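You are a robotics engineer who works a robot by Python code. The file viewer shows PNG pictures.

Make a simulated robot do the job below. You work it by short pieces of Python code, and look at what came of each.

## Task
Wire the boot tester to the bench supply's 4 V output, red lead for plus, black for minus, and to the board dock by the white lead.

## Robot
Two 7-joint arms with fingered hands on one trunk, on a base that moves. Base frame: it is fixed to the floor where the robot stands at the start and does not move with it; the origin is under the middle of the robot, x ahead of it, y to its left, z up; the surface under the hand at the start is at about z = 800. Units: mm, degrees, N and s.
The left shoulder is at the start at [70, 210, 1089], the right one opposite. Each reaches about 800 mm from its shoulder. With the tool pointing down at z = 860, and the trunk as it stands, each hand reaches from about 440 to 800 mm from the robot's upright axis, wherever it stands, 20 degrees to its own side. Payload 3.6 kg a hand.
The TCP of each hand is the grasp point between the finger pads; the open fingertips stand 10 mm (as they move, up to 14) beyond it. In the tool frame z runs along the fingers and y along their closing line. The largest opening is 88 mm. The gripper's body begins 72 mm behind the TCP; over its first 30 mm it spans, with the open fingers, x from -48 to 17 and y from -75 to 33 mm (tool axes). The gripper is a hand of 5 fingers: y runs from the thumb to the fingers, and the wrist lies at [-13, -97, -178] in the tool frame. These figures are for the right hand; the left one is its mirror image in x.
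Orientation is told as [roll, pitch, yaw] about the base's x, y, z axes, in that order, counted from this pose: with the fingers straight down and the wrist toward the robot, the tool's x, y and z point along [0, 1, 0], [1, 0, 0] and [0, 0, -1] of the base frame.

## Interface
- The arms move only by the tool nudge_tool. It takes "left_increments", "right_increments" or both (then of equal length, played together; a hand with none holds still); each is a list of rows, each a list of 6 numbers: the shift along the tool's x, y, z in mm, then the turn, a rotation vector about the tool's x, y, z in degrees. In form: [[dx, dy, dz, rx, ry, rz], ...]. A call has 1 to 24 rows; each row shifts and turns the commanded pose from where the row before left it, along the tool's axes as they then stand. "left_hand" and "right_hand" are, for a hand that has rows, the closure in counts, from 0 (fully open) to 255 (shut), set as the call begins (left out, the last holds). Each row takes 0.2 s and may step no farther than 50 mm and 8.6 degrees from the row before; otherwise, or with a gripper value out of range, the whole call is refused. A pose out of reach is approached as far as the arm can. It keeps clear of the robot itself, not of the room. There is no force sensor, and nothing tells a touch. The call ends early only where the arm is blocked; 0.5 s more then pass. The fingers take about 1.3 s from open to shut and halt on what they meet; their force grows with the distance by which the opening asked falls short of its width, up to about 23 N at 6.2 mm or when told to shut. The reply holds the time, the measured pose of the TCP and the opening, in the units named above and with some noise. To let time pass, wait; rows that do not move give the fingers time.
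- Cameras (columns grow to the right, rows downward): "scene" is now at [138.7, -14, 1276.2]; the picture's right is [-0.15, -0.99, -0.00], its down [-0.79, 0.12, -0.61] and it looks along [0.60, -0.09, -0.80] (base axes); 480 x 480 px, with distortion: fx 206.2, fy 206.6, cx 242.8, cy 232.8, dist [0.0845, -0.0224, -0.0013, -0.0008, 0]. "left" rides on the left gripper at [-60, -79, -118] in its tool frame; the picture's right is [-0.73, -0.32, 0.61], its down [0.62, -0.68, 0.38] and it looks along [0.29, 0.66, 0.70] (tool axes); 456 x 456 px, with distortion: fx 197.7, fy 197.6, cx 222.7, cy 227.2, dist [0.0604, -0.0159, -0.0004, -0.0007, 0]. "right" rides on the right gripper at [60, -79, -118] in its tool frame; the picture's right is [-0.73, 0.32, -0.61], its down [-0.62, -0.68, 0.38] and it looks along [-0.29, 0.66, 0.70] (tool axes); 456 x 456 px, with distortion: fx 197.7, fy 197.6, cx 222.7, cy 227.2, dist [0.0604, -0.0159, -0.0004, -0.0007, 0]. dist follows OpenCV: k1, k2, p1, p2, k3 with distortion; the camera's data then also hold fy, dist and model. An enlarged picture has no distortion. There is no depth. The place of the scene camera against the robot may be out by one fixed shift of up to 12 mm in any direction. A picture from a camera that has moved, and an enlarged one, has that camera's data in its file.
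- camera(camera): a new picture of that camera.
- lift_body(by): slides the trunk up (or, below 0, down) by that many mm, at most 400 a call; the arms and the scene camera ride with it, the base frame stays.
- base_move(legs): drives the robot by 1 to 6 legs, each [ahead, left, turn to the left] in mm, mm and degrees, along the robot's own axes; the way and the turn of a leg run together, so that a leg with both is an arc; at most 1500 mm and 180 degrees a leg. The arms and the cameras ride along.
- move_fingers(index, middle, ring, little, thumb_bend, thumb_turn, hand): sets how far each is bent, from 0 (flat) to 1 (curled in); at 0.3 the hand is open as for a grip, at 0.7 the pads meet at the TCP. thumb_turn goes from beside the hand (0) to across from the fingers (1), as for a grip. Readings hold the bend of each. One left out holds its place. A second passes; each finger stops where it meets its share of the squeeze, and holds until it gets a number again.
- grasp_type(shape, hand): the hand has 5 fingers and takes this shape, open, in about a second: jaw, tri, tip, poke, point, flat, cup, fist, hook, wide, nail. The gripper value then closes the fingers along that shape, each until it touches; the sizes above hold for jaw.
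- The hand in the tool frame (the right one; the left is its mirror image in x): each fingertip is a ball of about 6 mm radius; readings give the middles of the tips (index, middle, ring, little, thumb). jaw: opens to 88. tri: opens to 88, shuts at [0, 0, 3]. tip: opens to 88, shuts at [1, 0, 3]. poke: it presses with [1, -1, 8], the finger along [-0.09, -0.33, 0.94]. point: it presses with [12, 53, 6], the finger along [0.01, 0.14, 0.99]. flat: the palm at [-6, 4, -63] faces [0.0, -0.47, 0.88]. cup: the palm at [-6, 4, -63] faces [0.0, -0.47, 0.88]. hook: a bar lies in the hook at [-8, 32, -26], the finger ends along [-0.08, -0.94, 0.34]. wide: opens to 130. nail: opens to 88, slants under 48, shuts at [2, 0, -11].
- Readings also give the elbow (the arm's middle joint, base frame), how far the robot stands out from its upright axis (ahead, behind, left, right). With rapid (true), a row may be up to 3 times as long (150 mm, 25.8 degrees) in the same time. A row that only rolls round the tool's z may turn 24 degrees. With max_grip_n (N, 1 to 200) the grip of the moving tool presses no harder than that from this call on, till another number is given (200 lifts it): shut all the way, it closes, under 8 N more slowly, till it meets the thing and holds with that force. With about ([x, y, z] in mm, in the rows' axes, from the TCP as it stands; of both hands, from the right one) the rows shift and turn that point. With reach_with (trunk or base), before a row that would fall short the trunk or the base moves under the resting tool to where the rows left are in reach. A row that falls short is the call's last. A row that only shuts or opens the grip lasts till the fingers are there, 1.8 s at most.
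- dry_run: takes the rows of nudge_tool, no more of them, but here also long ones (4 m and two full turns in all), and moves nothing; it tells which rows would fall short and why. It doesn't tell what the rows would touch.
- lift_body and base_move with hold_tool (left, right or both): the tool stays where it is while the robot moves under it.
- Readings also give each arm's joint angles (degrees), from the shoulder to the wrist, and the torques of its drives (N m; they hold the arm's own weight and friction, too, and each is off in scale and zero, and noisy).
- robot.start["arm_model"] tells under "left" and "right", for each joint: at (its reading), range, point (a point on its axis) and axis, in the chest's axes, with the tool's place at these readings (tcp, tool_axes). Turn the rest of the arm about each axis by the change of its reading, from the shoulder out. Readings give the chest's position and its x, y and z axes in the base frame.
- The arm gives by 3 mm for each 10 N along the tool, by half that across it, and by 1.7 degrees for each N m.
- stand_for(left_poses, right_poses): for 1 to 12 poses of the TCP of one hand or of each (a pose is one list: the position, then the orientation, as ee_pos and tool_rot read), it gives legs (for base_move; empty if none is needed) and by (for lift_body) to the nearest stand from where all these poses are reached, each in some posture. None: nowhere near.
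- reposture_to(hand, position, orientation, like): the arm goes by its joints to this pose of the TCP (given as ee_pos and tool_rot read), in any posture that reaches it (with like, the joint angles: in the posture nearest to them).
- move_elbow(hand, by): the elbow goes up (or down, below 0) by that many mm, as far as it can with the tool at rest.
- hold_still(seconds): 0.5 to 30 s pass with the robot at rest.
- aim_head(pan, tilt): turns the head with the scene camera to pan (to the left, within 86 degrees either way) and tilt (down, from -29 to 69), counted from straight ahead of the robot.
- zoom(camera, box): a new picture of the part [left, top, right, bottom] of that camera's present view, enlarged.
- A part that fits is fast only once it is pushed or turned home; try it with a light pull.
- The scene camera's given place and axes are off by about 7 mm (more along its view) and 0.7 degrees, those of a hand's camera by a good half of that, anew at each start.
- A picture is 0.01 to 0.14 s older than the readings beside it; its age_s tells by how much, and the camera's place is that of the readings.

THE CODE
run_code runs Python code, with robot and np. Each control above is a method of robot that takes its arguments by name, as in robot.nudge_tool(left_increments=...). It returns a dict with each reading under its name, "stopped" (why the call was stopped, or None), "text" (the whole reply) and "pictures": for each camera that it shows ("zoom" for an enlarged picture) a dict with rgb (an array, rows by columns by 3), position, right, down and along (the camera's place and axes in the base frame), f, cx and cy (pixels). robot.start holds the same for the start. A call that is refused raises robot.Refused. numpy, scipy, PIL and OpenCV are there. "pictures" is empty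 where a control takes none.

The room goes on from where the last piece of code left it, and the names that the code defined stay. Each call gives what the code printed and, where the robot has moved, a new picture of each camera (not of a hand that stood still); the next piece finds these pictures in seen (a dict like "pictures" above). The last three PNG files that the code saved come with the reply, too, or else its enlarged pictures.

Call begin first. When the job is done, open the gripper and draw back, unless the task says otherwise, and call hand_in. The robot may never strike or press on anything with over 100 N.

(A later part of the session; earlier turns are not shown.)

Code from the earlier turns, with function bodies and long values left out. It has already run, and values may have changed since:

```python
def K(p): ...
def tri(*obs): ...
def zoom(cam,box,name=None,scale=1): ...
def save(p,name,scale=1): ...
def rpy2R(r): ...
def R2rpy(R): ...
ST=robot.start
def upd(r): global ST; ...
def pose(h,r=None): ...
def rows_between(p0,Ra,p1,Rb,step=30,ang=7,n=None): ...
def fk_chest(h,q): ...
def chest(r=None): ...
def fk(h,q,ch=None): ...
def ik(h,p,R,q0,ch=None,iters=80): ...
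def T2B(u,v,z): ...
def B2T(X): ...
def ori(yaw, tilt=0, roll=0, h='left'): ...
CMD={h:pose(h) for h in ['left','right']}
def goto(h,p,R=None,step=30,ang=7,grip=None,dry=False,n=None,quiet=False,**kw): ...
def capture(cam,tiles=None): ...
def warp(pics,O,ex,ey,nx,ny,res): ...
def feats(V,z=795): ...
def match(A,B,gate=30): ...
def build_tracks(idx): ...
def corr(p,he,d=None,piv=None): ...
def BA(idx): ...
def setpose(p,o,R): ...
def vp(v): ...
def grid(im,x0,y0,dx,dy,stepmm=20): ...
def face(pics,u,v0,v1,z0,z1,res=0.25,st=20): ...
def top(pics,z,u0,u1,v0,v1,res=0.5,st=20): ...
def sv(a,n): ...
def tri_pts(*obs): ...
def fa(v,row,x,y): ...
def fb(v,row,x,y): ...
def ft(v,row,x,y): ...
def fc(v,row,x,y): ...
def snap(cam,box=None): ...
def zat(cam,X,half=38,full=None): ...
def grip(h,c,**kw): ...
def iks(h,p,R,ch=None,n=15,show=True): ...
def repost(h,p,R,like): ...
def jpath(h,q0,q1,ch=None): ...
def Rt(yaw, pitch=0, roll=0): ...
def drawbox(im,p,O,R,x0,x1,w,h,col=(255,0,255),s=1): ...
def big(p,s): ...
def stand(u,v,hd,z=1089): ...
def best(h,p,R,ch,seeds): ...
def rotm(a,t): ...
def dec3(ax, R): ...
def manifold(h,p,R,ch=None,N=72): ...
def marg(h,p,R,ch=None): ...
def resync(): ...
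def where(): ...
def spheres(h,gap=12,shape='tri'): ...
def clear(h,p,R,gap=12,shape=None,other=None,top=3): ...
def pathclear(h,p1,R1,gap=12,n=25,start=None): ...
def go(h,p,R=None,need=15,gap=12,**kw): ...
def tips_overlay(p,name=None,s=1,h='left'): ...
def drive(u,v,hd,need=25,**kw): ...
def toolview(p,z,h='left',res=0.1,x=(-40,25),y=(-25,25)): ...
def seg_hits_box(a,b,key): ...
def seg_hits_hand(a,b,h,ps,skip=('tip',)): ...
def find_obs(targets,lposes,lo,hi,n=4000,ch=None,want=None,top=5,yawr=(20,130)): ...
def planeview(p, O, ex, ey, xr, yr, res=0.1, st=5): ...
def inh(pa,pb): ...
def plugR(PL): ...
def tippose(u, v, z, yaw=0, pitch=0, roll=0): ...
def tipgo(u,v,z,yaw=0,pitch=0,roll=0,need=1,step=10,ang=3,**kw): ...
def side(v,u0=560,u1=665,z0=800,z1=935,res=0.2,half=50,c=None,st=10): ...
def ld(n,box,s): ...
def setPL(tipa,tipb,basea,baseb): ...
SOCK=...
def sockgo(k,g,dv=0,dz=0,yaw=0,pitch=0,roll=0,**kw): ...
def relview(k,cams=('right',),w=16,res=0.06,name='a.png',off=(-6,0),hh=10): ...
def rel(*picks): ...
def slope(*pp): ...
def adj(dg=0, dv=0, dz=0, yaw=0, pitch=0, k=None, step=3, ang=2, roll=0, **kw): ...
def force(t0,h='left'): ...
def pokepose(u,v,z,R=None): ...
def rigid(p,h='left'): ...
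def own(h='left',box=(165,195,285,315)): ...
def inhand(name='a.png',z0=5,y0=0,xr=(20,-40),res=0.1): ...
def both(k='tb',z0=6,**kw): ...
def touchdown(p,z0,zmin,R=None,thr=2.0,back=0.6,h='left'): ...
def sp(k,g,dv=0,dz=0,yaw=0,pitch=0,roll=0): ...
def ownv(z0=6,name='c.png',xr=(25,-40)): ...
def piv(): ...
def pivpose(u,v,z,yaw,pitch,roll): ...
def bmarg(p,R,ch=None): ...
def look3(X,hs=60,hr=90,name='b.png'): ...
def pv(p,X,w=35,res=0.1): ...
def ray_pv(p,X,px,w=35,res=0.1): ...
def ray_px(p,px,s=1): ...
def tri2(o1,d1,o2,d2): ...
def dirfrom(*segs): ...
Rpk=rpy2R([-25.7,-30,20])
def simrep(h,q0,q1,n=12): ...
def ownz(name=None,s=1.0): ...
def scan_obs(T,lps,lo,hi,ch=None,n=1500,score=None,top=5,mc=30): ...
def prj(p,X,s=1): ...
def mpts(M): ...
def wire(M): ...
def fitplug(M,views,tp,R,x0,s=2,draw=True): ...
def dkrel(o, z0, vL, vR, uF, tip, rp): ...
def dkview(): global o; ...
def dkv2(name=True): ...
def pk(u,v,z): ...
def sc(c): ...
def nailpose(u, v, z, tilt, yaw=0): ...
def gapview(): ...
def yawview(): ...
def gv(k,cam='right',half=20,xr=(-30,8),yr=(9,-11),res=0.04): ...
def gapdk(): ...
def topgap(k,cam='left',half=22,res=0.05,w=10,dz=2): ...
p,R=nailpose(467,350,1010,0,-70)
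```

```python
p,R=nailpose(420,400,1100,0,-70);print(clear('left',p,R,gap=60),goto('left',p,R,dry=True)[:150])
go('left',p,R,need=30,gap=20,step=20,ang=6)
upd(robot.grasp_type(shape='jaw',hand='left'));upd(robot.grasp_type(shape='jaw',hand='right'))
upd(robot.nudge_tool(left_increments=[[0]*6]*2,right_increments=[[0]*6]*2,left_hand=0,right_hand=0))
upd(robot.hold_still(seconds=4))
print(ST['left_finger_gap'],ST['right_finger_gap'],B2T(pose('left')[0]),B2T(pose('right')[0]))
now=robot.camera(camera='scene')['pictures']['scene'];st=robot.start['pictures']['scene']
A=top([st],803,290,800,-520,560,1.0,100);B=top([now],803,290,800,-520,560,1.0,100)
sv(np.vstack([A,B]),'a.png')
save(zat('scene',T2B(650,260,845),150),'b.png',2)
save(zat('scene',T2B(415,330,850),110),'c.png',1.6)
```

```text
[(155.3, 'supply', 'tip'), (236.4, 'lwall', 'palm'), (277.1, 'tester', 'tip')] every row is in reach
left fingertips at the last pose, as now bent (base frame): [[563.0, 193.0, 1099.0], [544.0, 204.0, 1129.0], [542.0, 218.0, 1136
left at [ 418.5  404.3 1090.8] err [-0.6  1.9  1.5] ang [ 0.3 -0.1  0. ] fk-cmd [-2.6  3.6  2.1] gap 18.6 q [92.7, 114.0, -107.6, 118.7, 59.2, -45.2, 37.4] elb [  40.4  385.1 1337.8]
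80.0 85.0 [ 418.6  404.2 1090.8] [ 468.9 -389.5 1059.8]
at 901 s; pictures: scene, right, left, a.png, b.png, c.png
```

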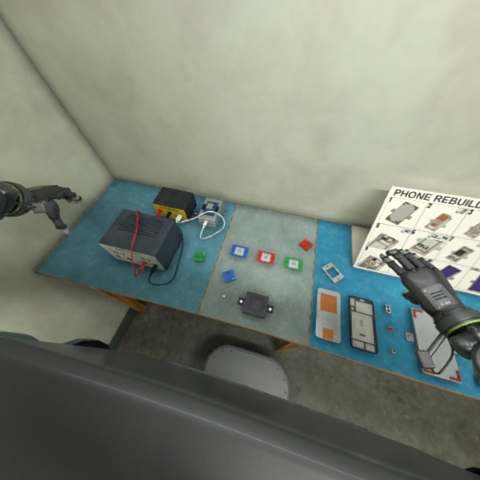

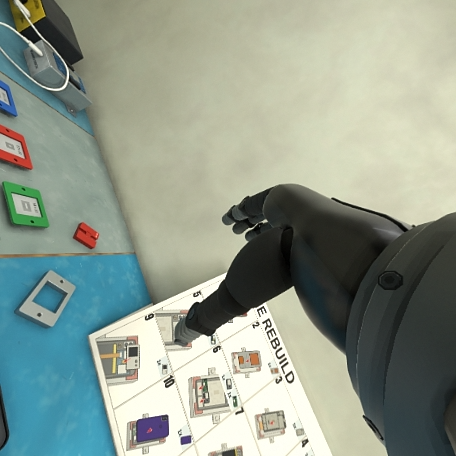

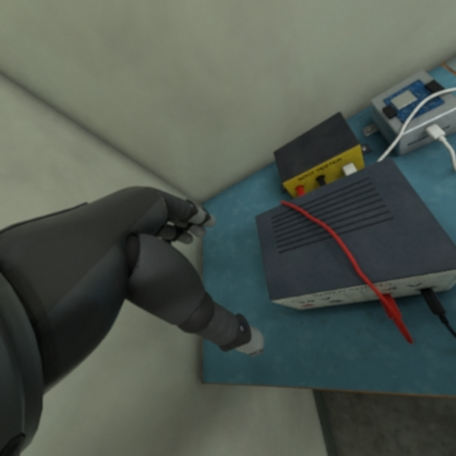

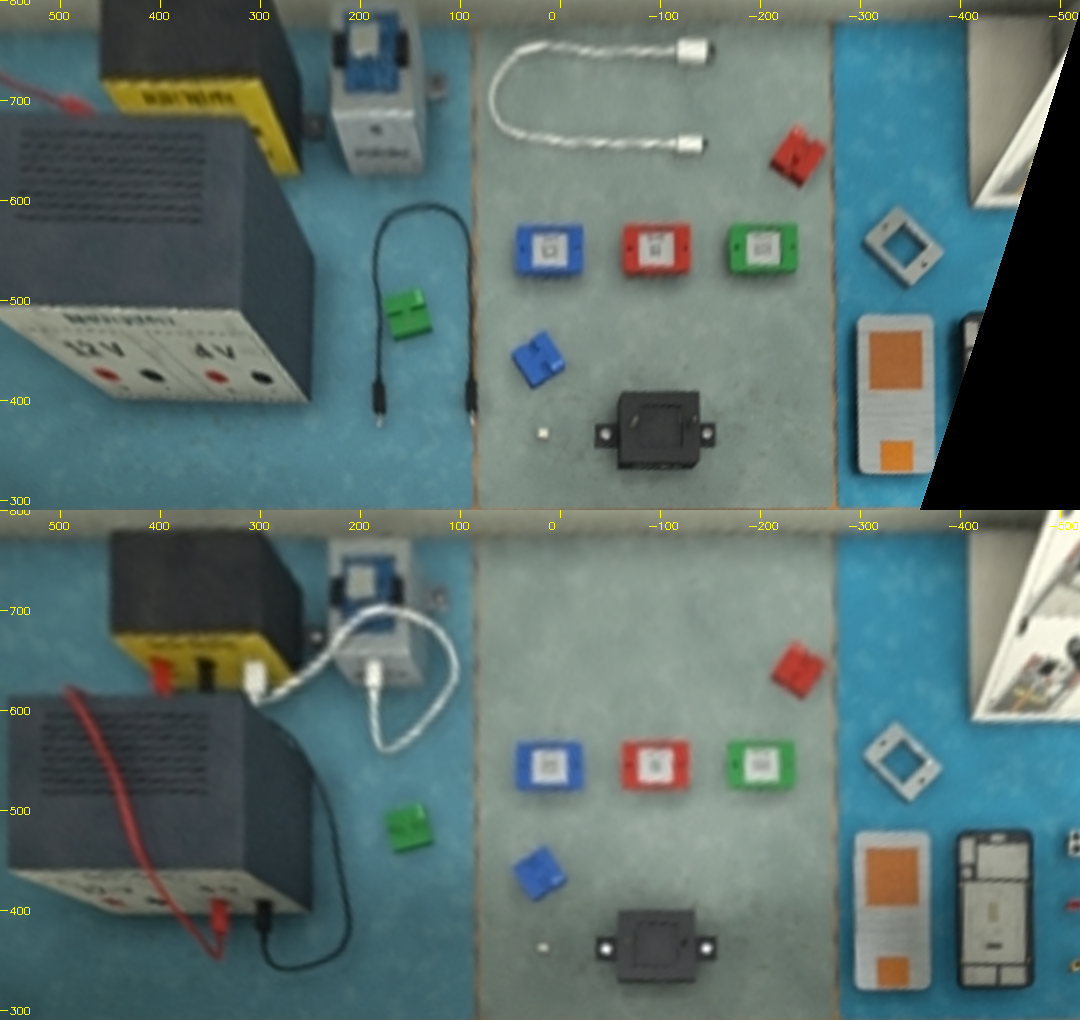

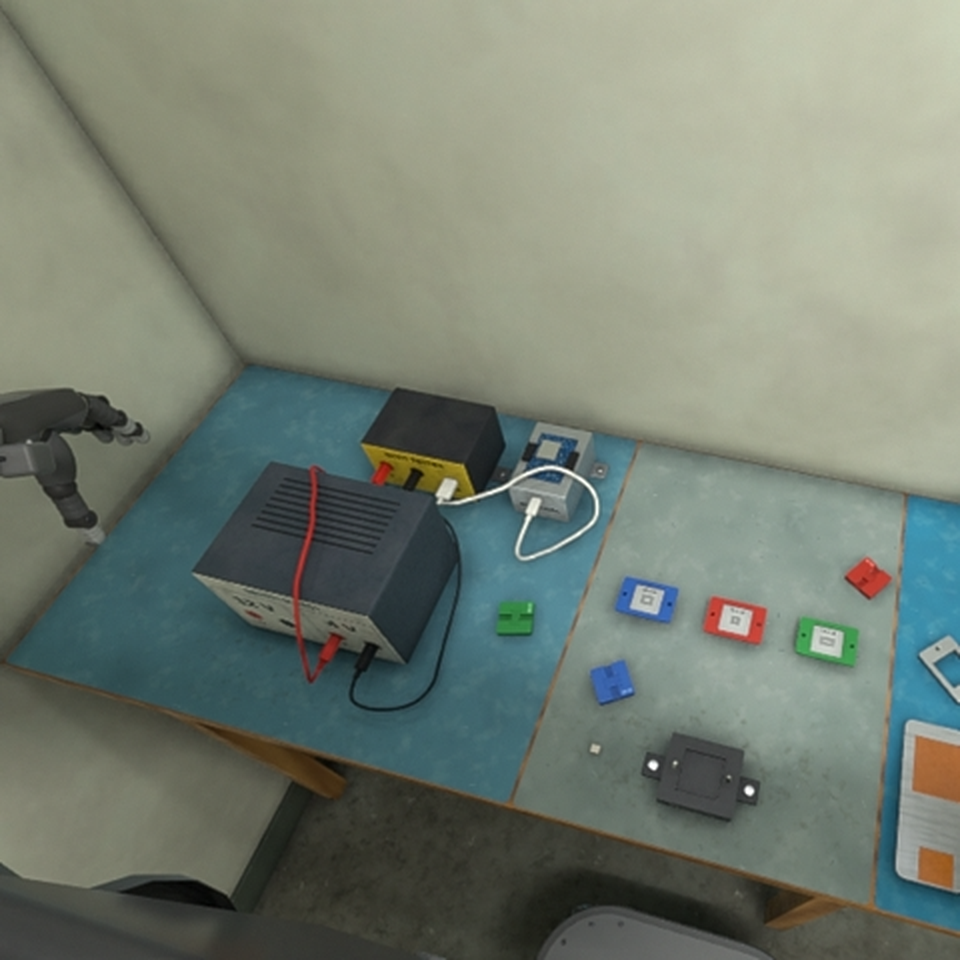

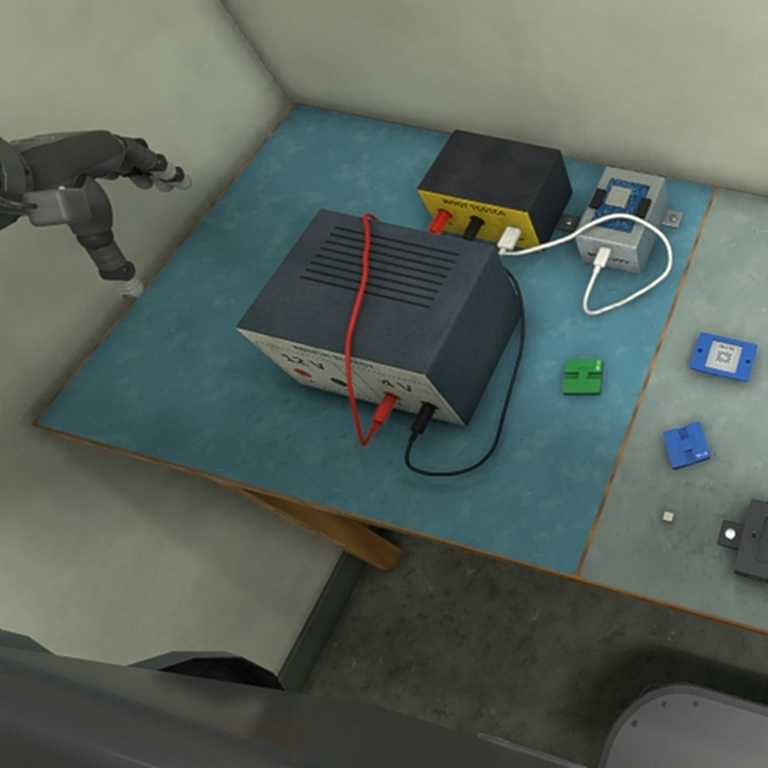

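```python
from PIL import Image
ims=[zat('scene',T2B(635,330,842),40)['rgb'],zat('scene',T2B(635,172,842),40)['rgb'],zat('scene',T2B(410,300,842),40)['rgb']]
sv(np.hstack([np.array(Image.fromarray(i).resize((600,600),Image.LANCZOS)) for i in ims]),'a.png')
```

```text
at 903 s; pictures: a.png
```

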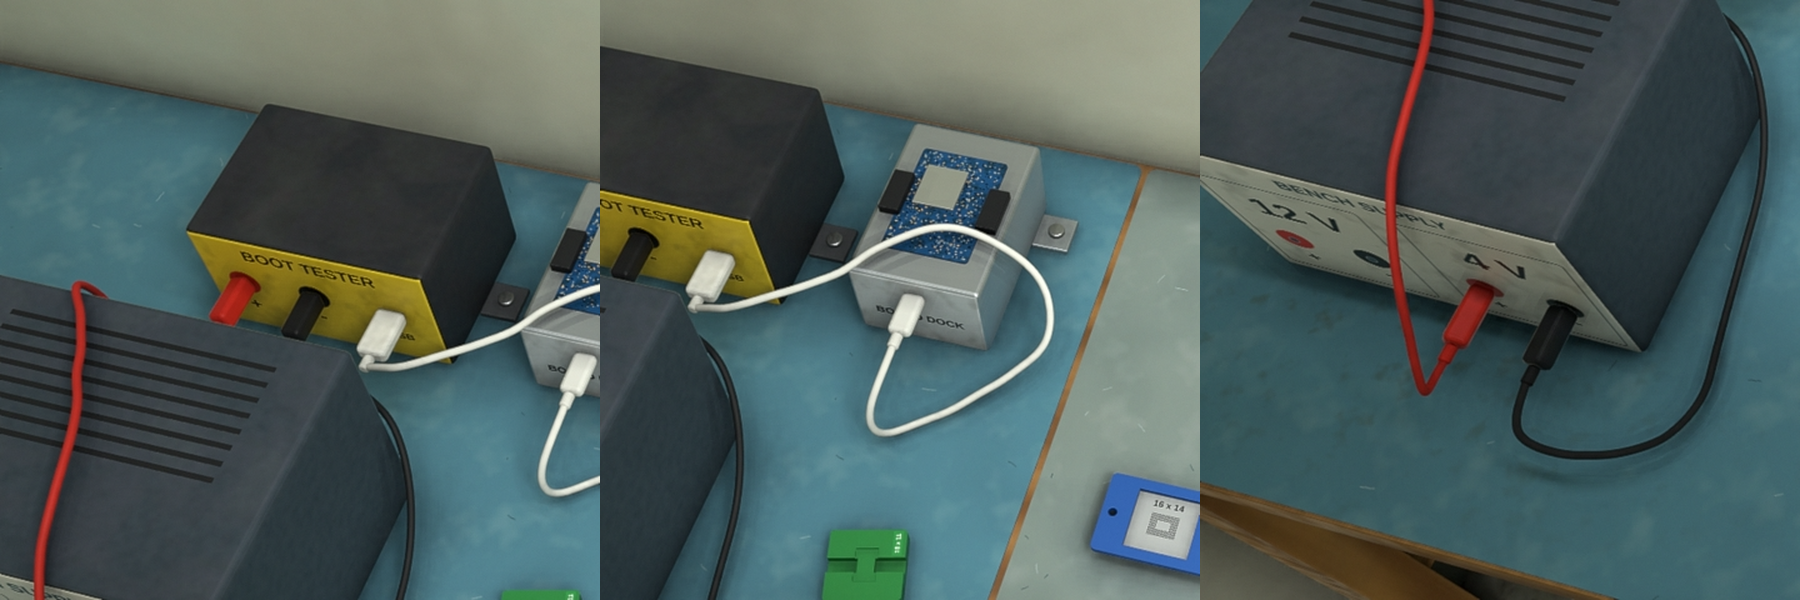

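Request:
hand_in()

```text
Handed in.
```

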